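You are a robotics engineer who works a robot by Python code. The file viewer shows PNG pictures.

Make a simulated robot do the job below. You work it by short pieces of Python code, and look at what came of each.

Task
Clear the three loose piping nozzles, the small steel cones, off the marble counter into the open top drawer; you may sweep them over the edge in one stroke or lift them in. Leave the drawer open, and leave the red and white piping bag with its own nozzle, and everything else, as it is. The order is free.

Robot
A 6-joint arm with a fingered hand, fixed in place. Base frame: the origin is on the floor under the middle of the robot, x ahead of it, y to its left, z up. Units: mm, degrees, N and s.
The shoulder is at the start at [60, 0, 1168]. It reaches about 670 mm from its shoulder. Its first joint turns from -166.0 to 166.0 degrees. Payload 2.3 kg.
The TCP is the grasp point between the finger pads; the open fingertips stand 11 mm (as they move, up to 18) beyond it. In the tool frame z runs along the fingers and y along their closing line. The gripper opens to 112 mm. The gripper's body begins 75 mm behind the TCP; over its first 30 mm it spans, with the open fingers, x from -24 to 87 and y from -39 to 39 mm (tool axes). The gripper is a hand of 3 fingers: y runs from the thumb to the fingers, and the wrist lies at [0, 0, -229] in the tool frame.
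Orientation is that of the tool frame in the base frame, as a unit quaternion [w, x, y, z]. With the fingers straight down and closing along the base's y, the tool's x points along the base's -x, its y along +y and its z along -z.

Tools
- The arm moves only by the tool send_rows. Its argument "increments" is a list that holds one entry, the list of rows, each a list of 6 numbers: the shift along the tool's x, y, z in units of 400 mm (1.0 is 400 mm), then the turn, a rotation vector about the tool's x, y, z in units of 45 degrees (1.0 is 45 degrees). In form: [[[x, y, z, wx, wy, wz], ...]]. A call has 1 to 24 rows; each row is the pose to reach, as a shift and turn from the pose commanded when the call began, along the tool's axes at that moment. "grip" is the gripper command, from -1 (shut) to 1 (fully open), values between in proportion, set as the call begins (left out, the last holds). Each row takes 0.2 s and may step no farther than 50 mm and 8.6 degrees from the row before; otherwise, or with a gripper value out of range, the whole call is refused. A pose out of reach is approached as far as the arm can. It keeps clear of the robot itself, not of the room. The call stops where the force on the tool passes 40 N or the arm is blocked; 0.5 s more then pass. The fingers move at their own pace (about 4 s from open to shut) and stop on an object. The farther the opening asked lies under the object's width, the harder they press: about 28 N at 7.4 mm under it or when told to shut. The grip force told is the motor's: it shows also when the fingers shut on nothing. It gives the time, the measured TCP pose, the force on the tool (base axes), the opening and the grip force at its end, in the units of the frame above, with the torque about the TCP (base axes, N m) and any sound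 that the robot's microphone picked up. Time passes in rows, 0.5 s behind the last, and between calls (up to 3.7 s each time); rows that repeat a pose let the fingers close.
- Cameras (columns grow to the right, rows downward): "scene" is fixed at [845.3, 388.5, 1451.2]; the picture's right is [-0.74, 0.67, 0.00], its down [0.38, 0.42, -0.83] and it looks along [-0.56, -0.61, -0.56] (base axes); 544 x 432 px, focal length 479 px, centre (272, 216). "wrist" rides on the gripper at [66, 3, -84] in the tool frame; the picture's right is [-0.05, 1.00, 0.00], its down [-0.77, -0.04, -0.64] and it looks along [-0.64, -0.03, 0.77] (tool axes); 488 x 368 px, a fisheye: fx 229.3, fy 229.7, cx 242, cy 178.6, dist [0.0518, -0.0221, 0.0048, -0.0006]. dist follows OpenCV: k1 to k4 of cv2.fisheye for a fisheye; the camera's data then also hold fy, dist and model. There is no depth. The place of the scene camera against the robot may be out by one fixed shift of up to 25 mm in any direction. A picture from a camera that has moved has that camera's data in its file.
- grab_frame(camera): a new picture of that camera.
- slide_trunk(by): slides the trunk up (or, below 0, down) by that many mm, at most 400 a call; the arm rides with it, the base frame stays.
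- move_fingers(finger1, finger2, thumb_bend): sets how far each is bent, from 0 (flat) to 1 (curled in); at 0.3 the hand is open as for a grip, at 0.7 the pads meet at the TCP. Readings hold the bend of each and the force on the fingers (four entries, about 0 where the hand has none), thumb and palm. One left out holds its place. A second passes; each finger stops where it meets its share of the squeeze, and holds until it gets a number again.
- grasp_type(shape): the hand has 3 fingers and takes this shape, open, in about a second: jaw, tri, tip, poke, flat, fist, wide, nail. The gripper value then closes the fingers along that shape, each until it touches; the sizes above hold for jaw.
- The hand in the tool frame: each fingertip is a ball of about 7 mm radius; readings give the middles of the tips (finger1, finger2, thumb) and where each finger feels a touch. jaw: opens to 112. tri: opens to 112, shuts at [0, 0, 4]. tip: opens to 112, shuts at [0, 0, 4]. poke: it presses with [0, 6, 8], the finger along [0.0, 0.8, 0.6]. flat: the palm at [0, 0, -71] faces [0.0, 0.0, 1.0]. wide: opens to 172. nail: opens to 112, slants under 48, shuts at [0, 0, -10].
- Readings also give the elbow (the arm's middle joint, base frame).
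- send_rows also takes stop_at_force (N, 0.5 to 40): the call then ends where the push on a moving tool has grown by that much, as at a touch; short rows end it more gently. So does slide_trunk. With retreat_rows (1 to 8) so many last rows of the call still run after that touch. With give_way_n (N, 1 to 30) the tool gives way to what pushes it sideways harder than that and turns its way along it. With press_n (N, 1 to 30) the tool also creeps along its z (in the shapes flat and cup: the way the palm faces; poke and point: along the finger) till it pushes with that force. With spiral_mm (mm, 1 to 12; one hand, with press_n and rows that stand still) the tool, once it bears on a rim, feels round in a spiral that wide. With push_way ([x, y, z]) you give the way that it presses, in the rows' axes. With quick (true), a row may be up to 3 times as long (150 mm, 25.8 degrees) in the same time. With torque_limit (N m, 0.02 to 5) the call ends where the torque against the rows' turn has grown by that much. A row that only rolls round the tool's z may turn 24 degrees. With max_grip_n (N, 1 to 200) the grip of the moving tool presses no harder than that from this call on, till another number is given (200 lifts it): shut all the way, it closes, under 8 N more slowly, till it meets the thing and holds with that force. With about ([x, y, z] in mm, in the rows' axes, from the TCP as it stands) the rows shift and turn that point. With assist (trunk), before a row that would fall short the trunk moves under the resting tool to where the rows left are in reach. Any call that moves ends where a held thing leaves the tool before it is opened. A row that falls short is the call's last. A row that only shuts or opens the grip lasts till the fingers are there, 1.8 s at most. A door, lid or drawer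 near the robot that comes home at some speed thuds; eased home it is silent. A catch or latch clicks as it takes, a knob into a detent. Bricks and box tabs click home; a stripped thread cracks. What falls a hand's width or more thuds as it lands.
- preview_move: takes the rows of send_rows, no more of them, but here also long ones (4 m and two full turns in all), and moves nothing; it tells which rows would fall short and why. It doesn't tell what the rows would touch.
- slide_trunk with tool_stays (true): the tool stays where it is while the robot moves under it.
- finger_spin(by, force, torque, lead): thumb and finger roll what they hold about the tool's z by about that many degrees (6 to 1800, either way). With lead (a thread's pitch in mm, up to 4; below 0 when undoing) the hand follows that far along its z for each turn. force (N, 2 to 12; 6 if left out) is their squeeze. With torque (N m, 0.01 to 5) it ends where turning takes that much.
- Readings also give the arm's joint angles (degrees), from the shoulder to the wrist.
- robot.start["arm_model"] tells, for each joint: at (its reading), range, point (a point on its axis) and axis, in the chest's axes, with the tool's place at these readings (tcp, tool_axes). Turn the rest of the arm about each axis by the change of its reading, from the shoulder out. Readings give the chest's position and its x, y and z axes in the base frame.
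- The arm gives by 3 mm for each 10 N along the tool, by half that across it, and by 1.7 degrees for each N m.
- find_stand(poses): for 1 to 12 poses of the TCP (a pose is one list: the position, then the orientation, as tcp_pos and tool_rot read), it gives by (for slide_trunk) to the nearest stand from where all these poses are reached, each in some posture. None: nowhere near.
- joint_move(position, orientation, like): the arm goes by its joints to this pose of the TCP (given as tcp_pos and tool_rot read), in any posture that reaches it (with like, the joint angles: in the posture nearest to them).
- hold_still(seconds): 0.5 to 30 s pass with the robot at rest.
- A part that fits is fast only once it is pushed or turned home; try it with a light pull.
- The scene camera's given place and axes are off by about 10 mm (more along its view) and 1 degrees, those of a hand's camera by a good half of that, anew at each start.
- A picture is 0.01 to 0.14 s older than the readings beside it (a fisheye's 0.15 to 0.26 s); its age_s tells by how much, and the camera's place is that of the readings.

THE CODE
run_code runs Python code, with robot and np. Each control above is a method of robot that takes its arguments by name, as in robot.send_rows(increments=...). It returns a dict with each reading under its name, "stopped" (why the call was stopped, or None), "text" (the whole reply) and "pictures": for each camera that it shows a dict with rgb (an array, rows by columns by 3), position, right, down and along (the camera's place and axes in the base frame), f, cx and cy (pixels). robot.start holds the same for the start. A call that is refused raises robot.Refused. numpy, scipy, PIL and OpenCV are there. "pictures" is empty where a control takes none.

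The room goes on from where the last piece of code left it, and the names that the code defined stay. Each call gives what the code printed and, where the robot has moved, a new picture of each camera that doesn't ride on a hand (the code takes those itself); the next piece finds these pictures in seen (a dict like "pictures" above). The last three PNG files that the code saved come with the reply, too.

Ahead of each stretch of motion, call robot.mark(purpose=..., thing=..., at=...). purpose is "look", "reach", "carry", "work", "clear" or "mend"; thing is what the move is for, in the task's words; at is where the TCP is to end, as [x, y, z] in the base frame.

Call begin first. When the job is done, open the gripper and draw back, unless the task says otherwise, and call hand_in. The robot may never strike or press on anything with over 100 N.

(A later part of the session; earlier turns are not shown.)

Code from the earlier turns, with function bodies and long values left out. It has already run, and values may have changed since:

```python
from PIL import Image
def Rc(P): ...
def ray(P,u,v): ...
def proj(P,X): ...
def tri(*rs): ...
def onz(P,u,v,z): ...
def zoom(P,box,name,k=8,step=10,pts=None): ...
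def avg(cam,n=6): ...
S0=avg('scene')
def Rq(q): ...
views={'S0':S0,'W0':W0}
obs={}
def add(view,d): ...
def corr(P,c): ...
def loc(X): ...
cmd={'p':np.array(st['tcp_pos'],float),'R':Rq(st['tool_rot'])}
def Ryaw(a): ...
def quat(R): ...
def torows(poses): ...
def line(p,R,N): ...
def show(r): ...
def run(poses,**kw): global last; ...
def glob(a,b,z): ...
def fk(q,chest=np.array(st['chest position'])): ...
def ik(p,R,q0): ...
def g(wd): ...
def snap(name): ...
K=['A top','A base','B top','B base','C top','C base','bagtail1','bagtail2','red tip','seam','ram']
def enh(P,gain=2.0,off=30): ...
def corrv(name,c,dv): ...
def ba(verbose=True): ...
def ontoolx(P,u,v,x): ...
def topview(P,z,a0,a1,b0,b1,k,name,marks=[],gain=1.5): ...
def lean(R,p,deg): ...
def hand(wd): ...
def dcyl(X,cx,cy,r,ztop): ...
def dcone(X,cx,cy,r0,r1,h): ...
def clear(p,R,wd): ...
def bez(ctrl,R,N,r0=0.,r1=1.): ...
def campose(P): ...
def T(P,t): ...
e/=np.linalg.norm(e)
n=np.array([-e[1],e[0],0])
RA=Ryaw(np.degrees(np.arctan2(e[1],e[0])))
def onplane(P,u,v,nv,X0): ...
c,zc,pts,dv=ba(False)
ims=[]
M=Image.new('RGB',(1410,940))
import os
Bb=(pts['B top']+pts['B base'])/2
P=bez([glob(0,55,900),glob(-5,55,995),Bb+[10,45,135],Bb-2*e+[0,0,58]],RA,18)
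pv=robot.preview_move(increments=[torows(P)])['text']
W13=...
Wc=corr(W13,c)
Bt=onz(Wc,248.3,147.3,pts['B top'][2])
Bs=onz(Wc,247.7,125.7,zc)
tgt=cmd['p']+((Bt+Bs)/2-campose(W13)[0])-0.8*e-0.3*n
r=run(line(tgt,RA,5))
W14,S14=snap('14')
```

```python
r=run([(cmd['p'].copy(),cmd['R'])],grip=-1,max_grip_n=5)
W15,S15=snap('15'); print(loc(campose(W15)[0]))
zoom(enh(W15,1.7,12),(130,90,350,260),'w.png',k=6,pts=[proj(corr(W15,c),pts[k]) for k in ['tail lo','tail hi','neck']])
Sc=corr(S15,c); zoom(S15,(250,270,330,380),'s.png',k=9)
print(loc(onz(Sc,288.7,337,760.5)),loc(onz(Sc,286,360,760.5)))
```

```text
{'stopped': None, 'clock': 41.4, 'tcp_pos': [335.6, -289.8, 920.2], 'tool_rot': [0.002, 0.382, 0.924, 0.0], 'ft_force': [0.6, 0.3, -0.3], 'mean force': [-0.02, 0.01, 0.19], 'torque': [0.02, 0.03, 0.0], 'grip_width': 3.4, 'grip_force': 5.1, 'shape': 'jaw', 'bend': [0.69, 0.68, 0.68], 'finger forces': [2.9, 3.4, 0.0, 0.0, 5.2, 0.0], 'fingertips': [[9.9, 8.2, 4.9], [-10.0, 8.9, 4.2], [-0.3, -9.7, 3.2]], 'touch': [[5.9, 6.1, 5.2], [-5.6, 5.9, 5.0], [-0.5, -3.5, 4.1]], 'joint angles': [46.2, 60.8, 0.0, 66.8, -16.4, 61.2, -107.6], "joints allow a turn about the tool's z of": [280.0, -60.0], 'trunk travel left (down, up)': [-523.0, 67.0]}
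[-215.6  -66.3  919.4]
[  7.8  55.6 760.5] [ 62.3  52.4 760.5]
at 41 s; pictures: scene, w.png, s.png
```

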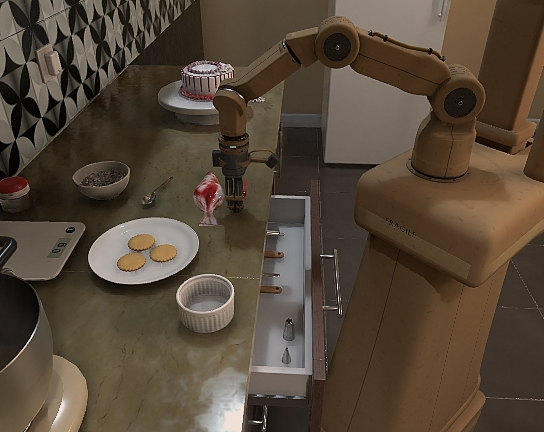

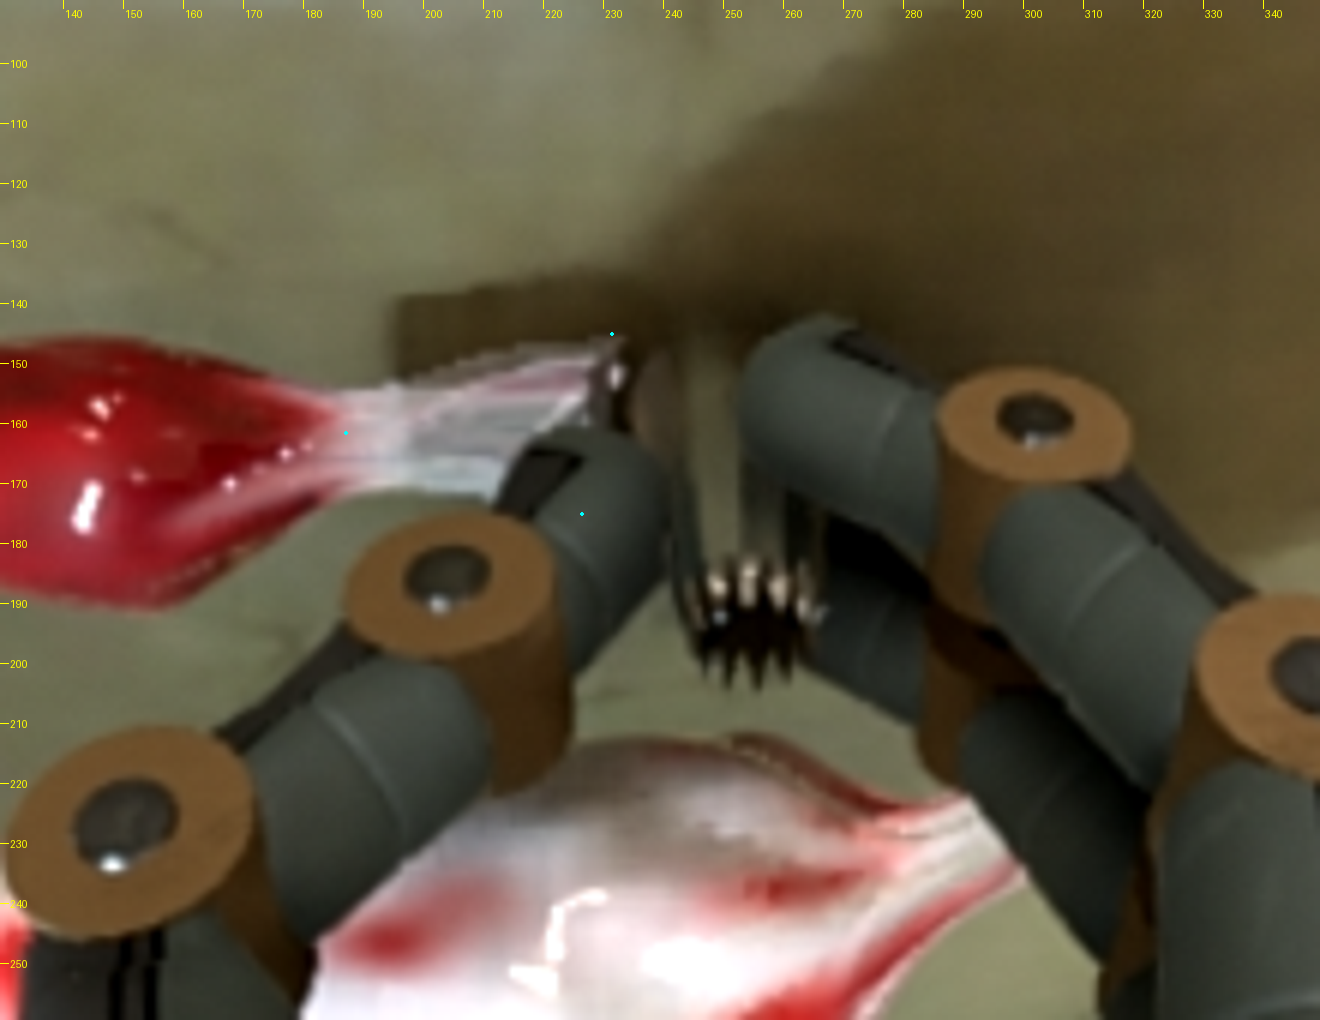

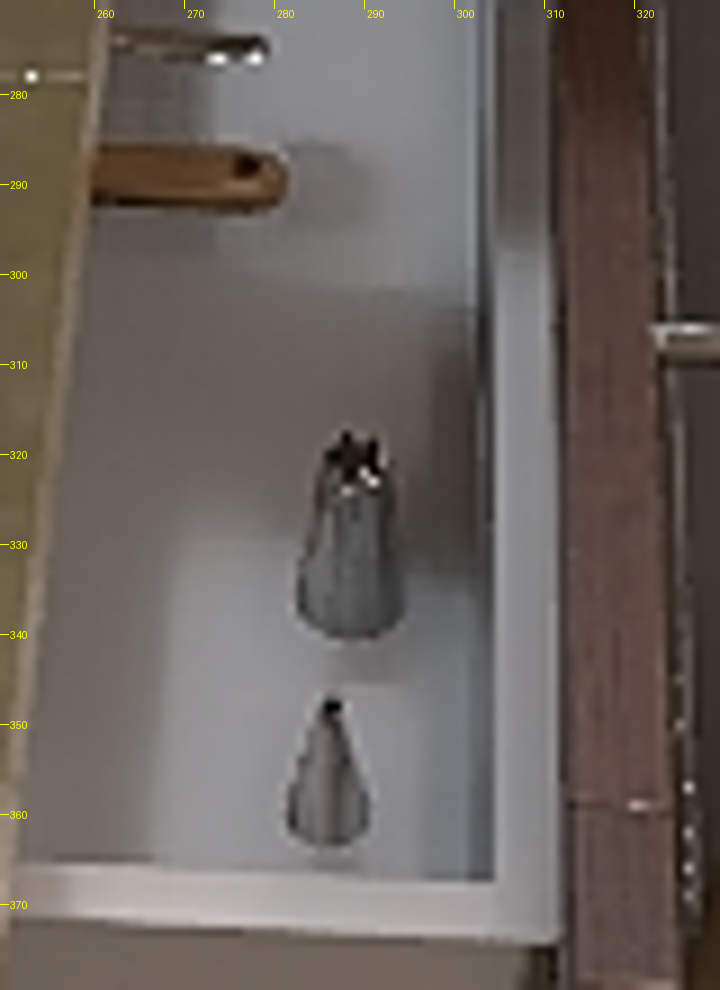

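```python
robot.mark(purpose='carry',thing='last piping nozzle into the open top drawer',at=[*map(float,glob(-60,55,779).round())])
P=bez([cmd['p']+[3,3,55],glob(-195,50,975),glob(-60,57,975),glob(-60,55,900),glob(-60,55,793)],RA,18)
print([loc(p).round().tolist() for p,R in P])
pv=robot.preview_move(increments=[torows(P+[(glob(-60,55,777),RA)])])['text']; print(pv)
if 'every row is in reach' in pv:
    r=run(P)
    if not r['stopped'] and np.linalg.norm(r['ft_force'])<2.5 and r['finger forces'][4]>1:
        r=run([(glob(-60,55,z),RA) for z in (788,784,781,778.5)],stop_at_force=2)
    S16=avg('scene',3); zoom(S16,(180,160,380,410),'s.png',k=5)
```

```text
[[-218.0, -66.0, 923.0], [-217.0, -64.0, 930.0], [-215.0, -58.0, 941.0], [-209.0, -45.0, 951.0], [-198.0, -28.0, 959.0], [-183.0, -9.0, 963.0], [-163.0, 10.0, 964.0], [-139.0, 27.0, 959.0], [-114.0, 40.0, 948.0], [-92.0, 48.0, 929.0], [-76.0, 53.0, 906.0], [-67.0, 54.0, 880.0], [-62.0, 55.0, 855.0], [-61.0, 55.0, 834.0], [-60.0, 55.0, 816.0], [-60.0, 55.0, 804.0], [-60.0, 55.0, 796.0], [-60.0, 55.0, 793.0]]
every row is in reach
fingertips at the last pose, as now bent (base frame): [[362.0, -78.0, 772.0], [377.0, -92.0, 773.0], [357.0, -98.0, 774.0]]
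{'stopped': None, 'clock': 45.3, 'tcp_pos': [363.6, -90.8, 793.1], 'tool_rot': [0.002, 0.382, 0.924, 0.0], 'ft_force': [0.2, -0.1, -0.3], 'torque': [-0.01, 0.01, 0.01], 'grip_width': 3.4, 'grip_force': 5.2, 'shape': 'jaw', 'bend': [0.69, 0.68, 0.68], 'finger forces': [2.8, 3.3, 0.0, 0.1, 5.1, 0.0], 'fingertips': [[9.9, 8.2, 4.9], [-10.0, 8.9, 4.2], [-0.3, -9.7, 3.2]], 'touch': [[4.6, 6.0, 5.1], [-6.4, 5.8, 5.2], [0.0, -3.8, 4.1]], 'joint angles': [16.7, 70.9, 0.0, 92.0, -5.1, 19.6, -66.5], "joints allow a turn about the tool's z of": [240.0, -100.0], 'trunk travel left (down, up)': [-523.0, 67.0]}
{'stopped': "stopped in row 4: the force on the tool changed by as much as was asked; the commanded pose now lies on the row's line, as far along as the tool got", 'clock': 46.9, 'tcp_pos': [364.5, -91.4, 780.0], 'tool_rot': [0.002, 0.382, 0.924, 0.0], 'ft_force': [-0.5, -1.4, 1.4], 'torque': [0.0, 0.01, 0.01], 'grip_width': 3.7, 'grip_force': 4.6, 'shape': 'jaw', 'bend': [0.69, 0.68, 0.68], 'finger forces': [3.2, 3.6, 0.1, 0.0, 5.4, 0.1], 'fingertips': [[9.9, 8.2, 4.9], [-10.0, 8.9, 4.2], [-0.3, -9.7, 3.2]], 'touch': [[5.1, 6.8, 6.3], [-5.9, 5.4, 4.4], [0.1, -5.0, 4.1]], 'joint angles': [16.8, 73.8, 0.0, 89.8, -4.8, 18.8, -66.4], "joints allow a turn about the tool's z of": [240.0, -100.0], 'trunk travel left (down, up)': [-523.0, 67.0], 'stopped in row 4': "the force on the tool changed by as much as was asked; the commanded pose now lies on the row's line, as far along as the tool got"}
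at 47 s; pictures: scene, s.png
```

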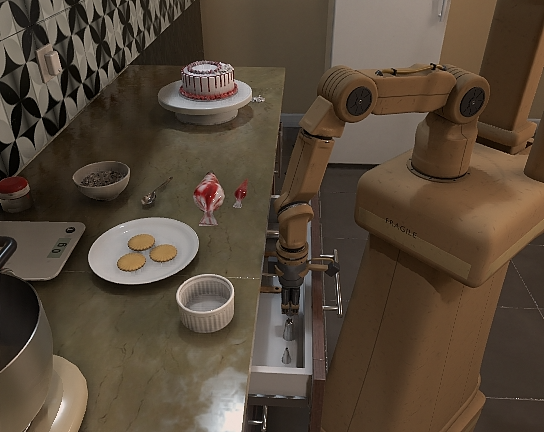

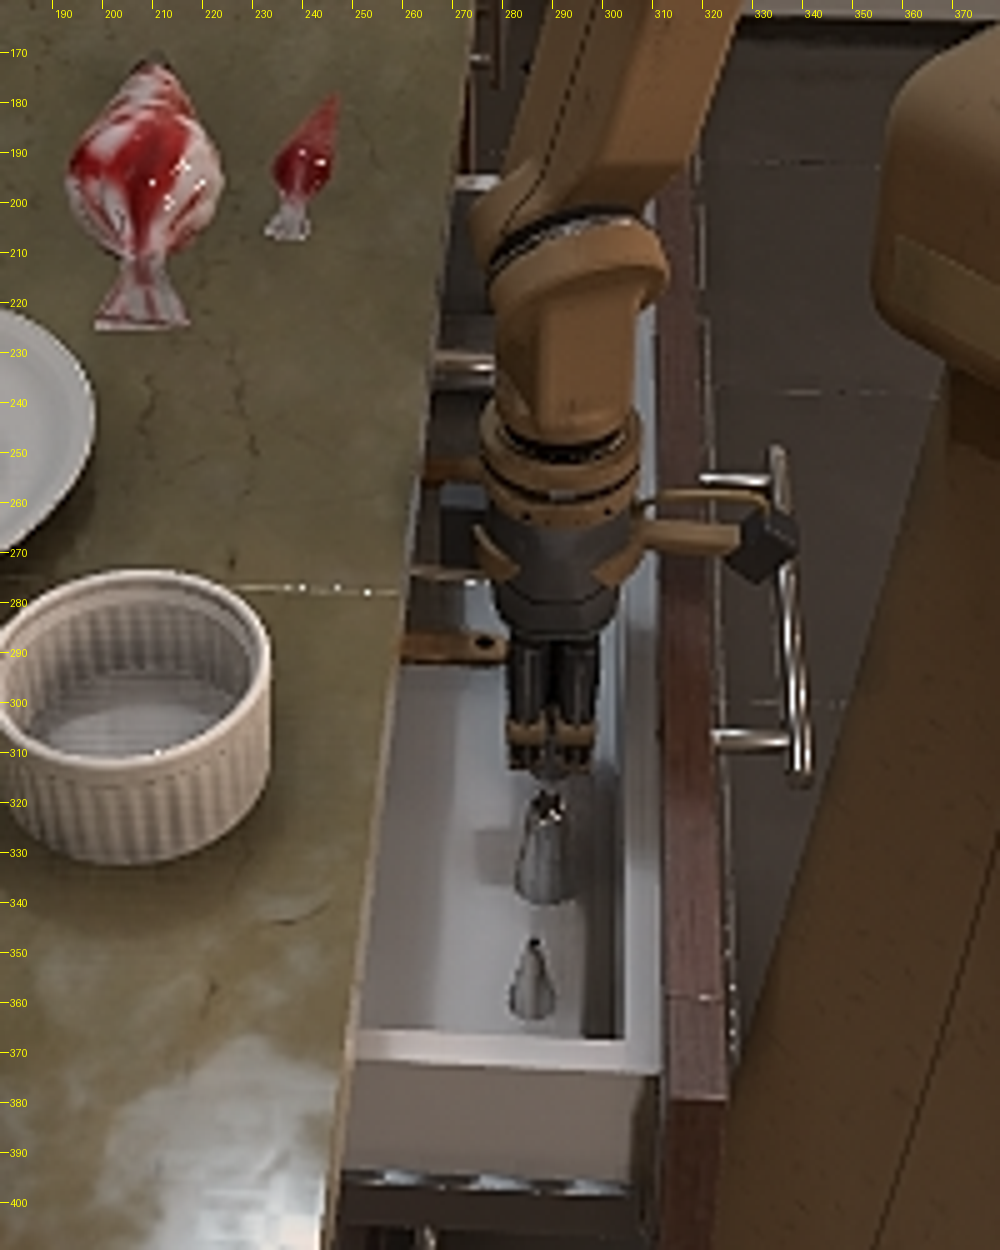

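```python
up=glob(-60,55,1080)
robot.mark(purpose='clear',thing='piping nozzles in the open top drawer',at=[*map(float,up.round())])
r=run([(cmd['p'].copy(),cmd['R'])],grip=g(24))
P=line(up,RA,13)
pv=robot.preview_move(increments=[torows(P)])['text']; print(pv)
if 'every row is in reach' in pv and r['grip_width']>18:
    r=run(P,grip=1)
    W17,S17=snap('17')
    zoom(W17,(0,0,488,368),'w.png',k=3,step=20)
    zoom(S17,(160,160,360,410),'s.png',k=5)
    Image.fromarray(np.hstack([S0['rgb'],S17['rgb']]).clip(0,255).astype(np.uint8)).resize((1632,648),Image.LANCZOS).save('cmp.png')
```

```text
{'stopped': None, 'clock': 48.2, 'tcp_pos': [364.7, -91.4, 779.8], 'tool_rot': [0.002, 0.382, 0.924, 0.0], 'ft_force': [-0.4, 0.1, 0.0], 'mean force': [-0.04, 0.02, 0.22], 'torque': [-0.04, 0.0, 0.01], 'grip_width': 22.9, 'grip_force': 0.1, 'shape': 'jaw', 'bend': [0.61, 0.61, 0.62], 'finger forces': [0.1, 0.1, 0.0, 0.0, 0.0, 0.0], 'fingertips': [[10.3, 18.7, 4.4], [-10.1, 19.5, 5.2], [0.0, -19.6, 4.0]], 'joint angles': [16.8, 73.9, 0.0, 89.7, -4.9, 18.8, -66.3], "joints allow a turn about the tool's z of": [240.0, -100.0], 'trunk travel left (down, up)': [-523.0, 67.0]}
every row is in reach
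fingertips at the last pose, as now bent (base frame): [[368.0, -72.0, 1075.0], [383.0, -86.0, 1075.0], [349.0, -106.0, 1076.0]]
{'stopped': None, 'clock': 51.2, 'tcp_pos': [362.0, -90.6, 1082.2], 'tool_rot': [0.002, 0.382, 0.924, 0.0], 'ft_force': [0.0, 0.1, 0.0], 'torque': [-0.01, 0.02, 0.0], 'grip_width': 112.1, 'grip_force': 0.0, 'shape': 'jaw', 'bend': [0.3, 0.3, 0.3], 'finger forces': [0.0, 0.1, 0.0, 0.1, 0.0, 0.1], 'fingertips': [[9.8, 63.1, 4.9], [-10.1, 61.3, 5.0], [-0.2, -64.1, 3.7]], 'joint angles': [16.8, 21.3, 0.0, 93.2, -21.8, 77.2, -83.5], "joints allow a turn about the tool's z of": [250.0, -80.0], 'trunk travel left (down, up)': [-523.0, 67.0]}
at 51 s; pictures: scene, w.png, s.png, cmp.png
```

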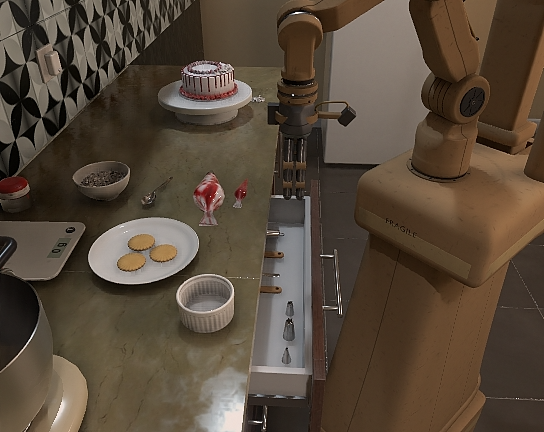

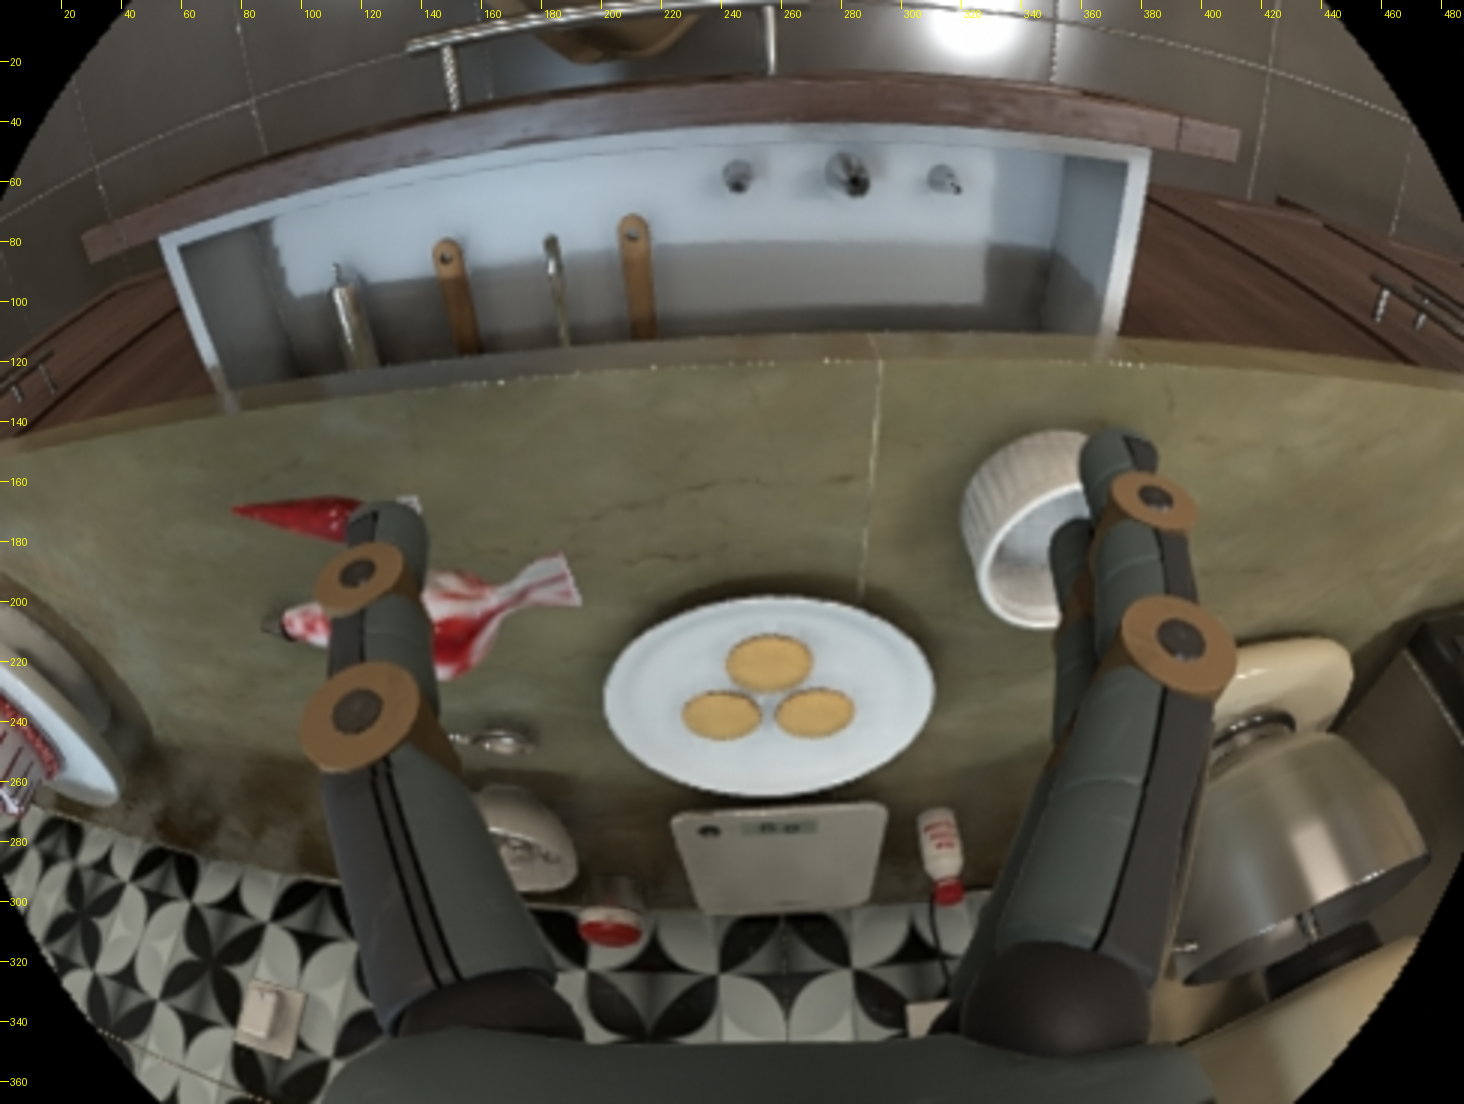

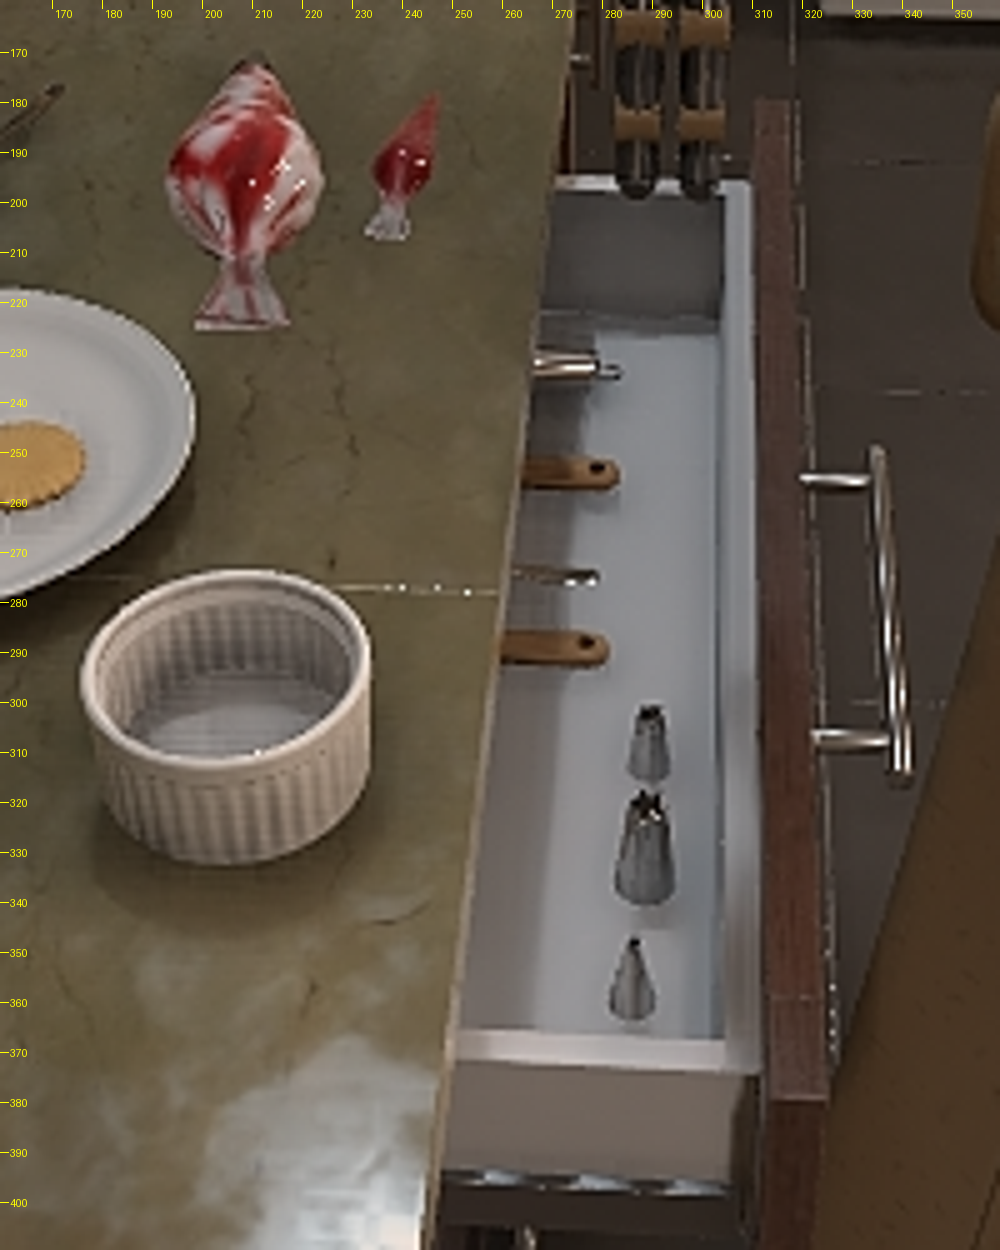

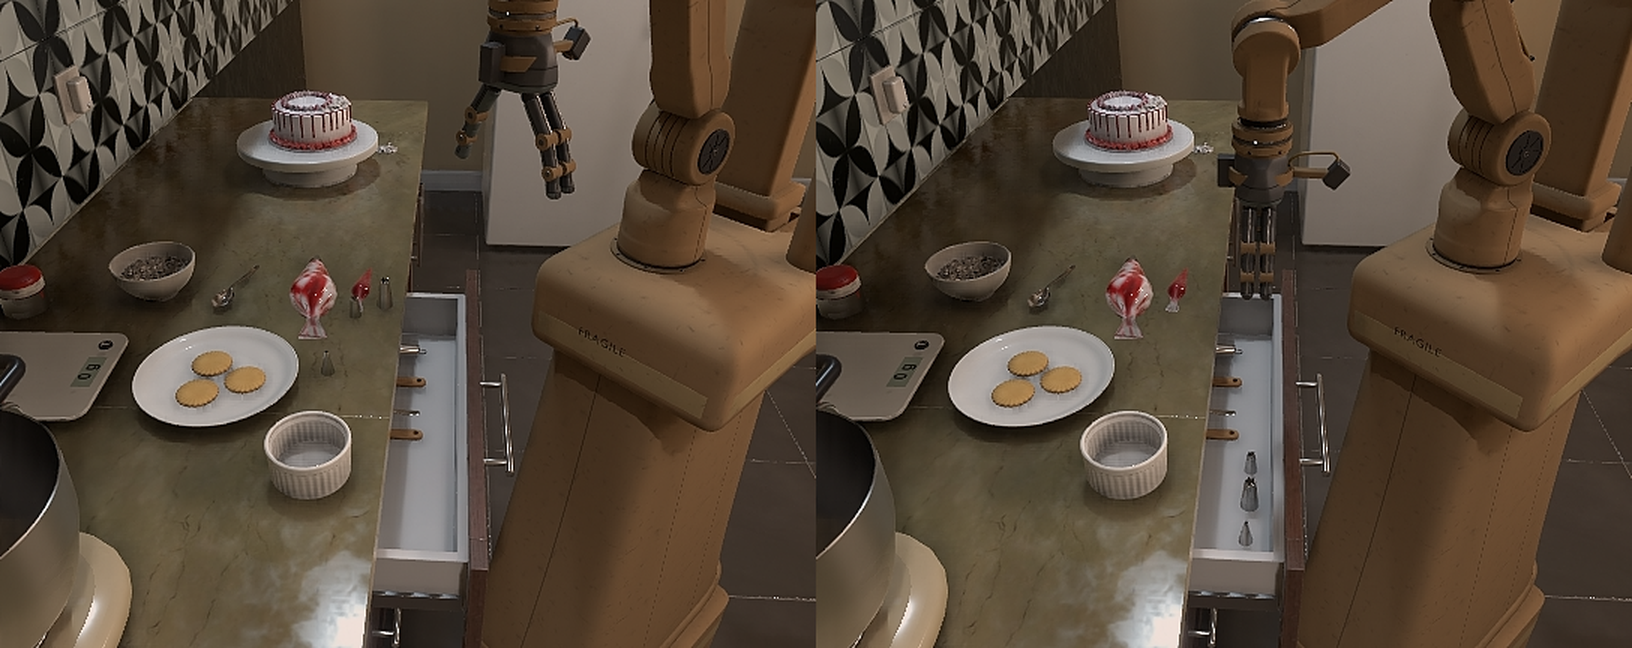

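Request:
hand_in()

```text
Handed in.
```

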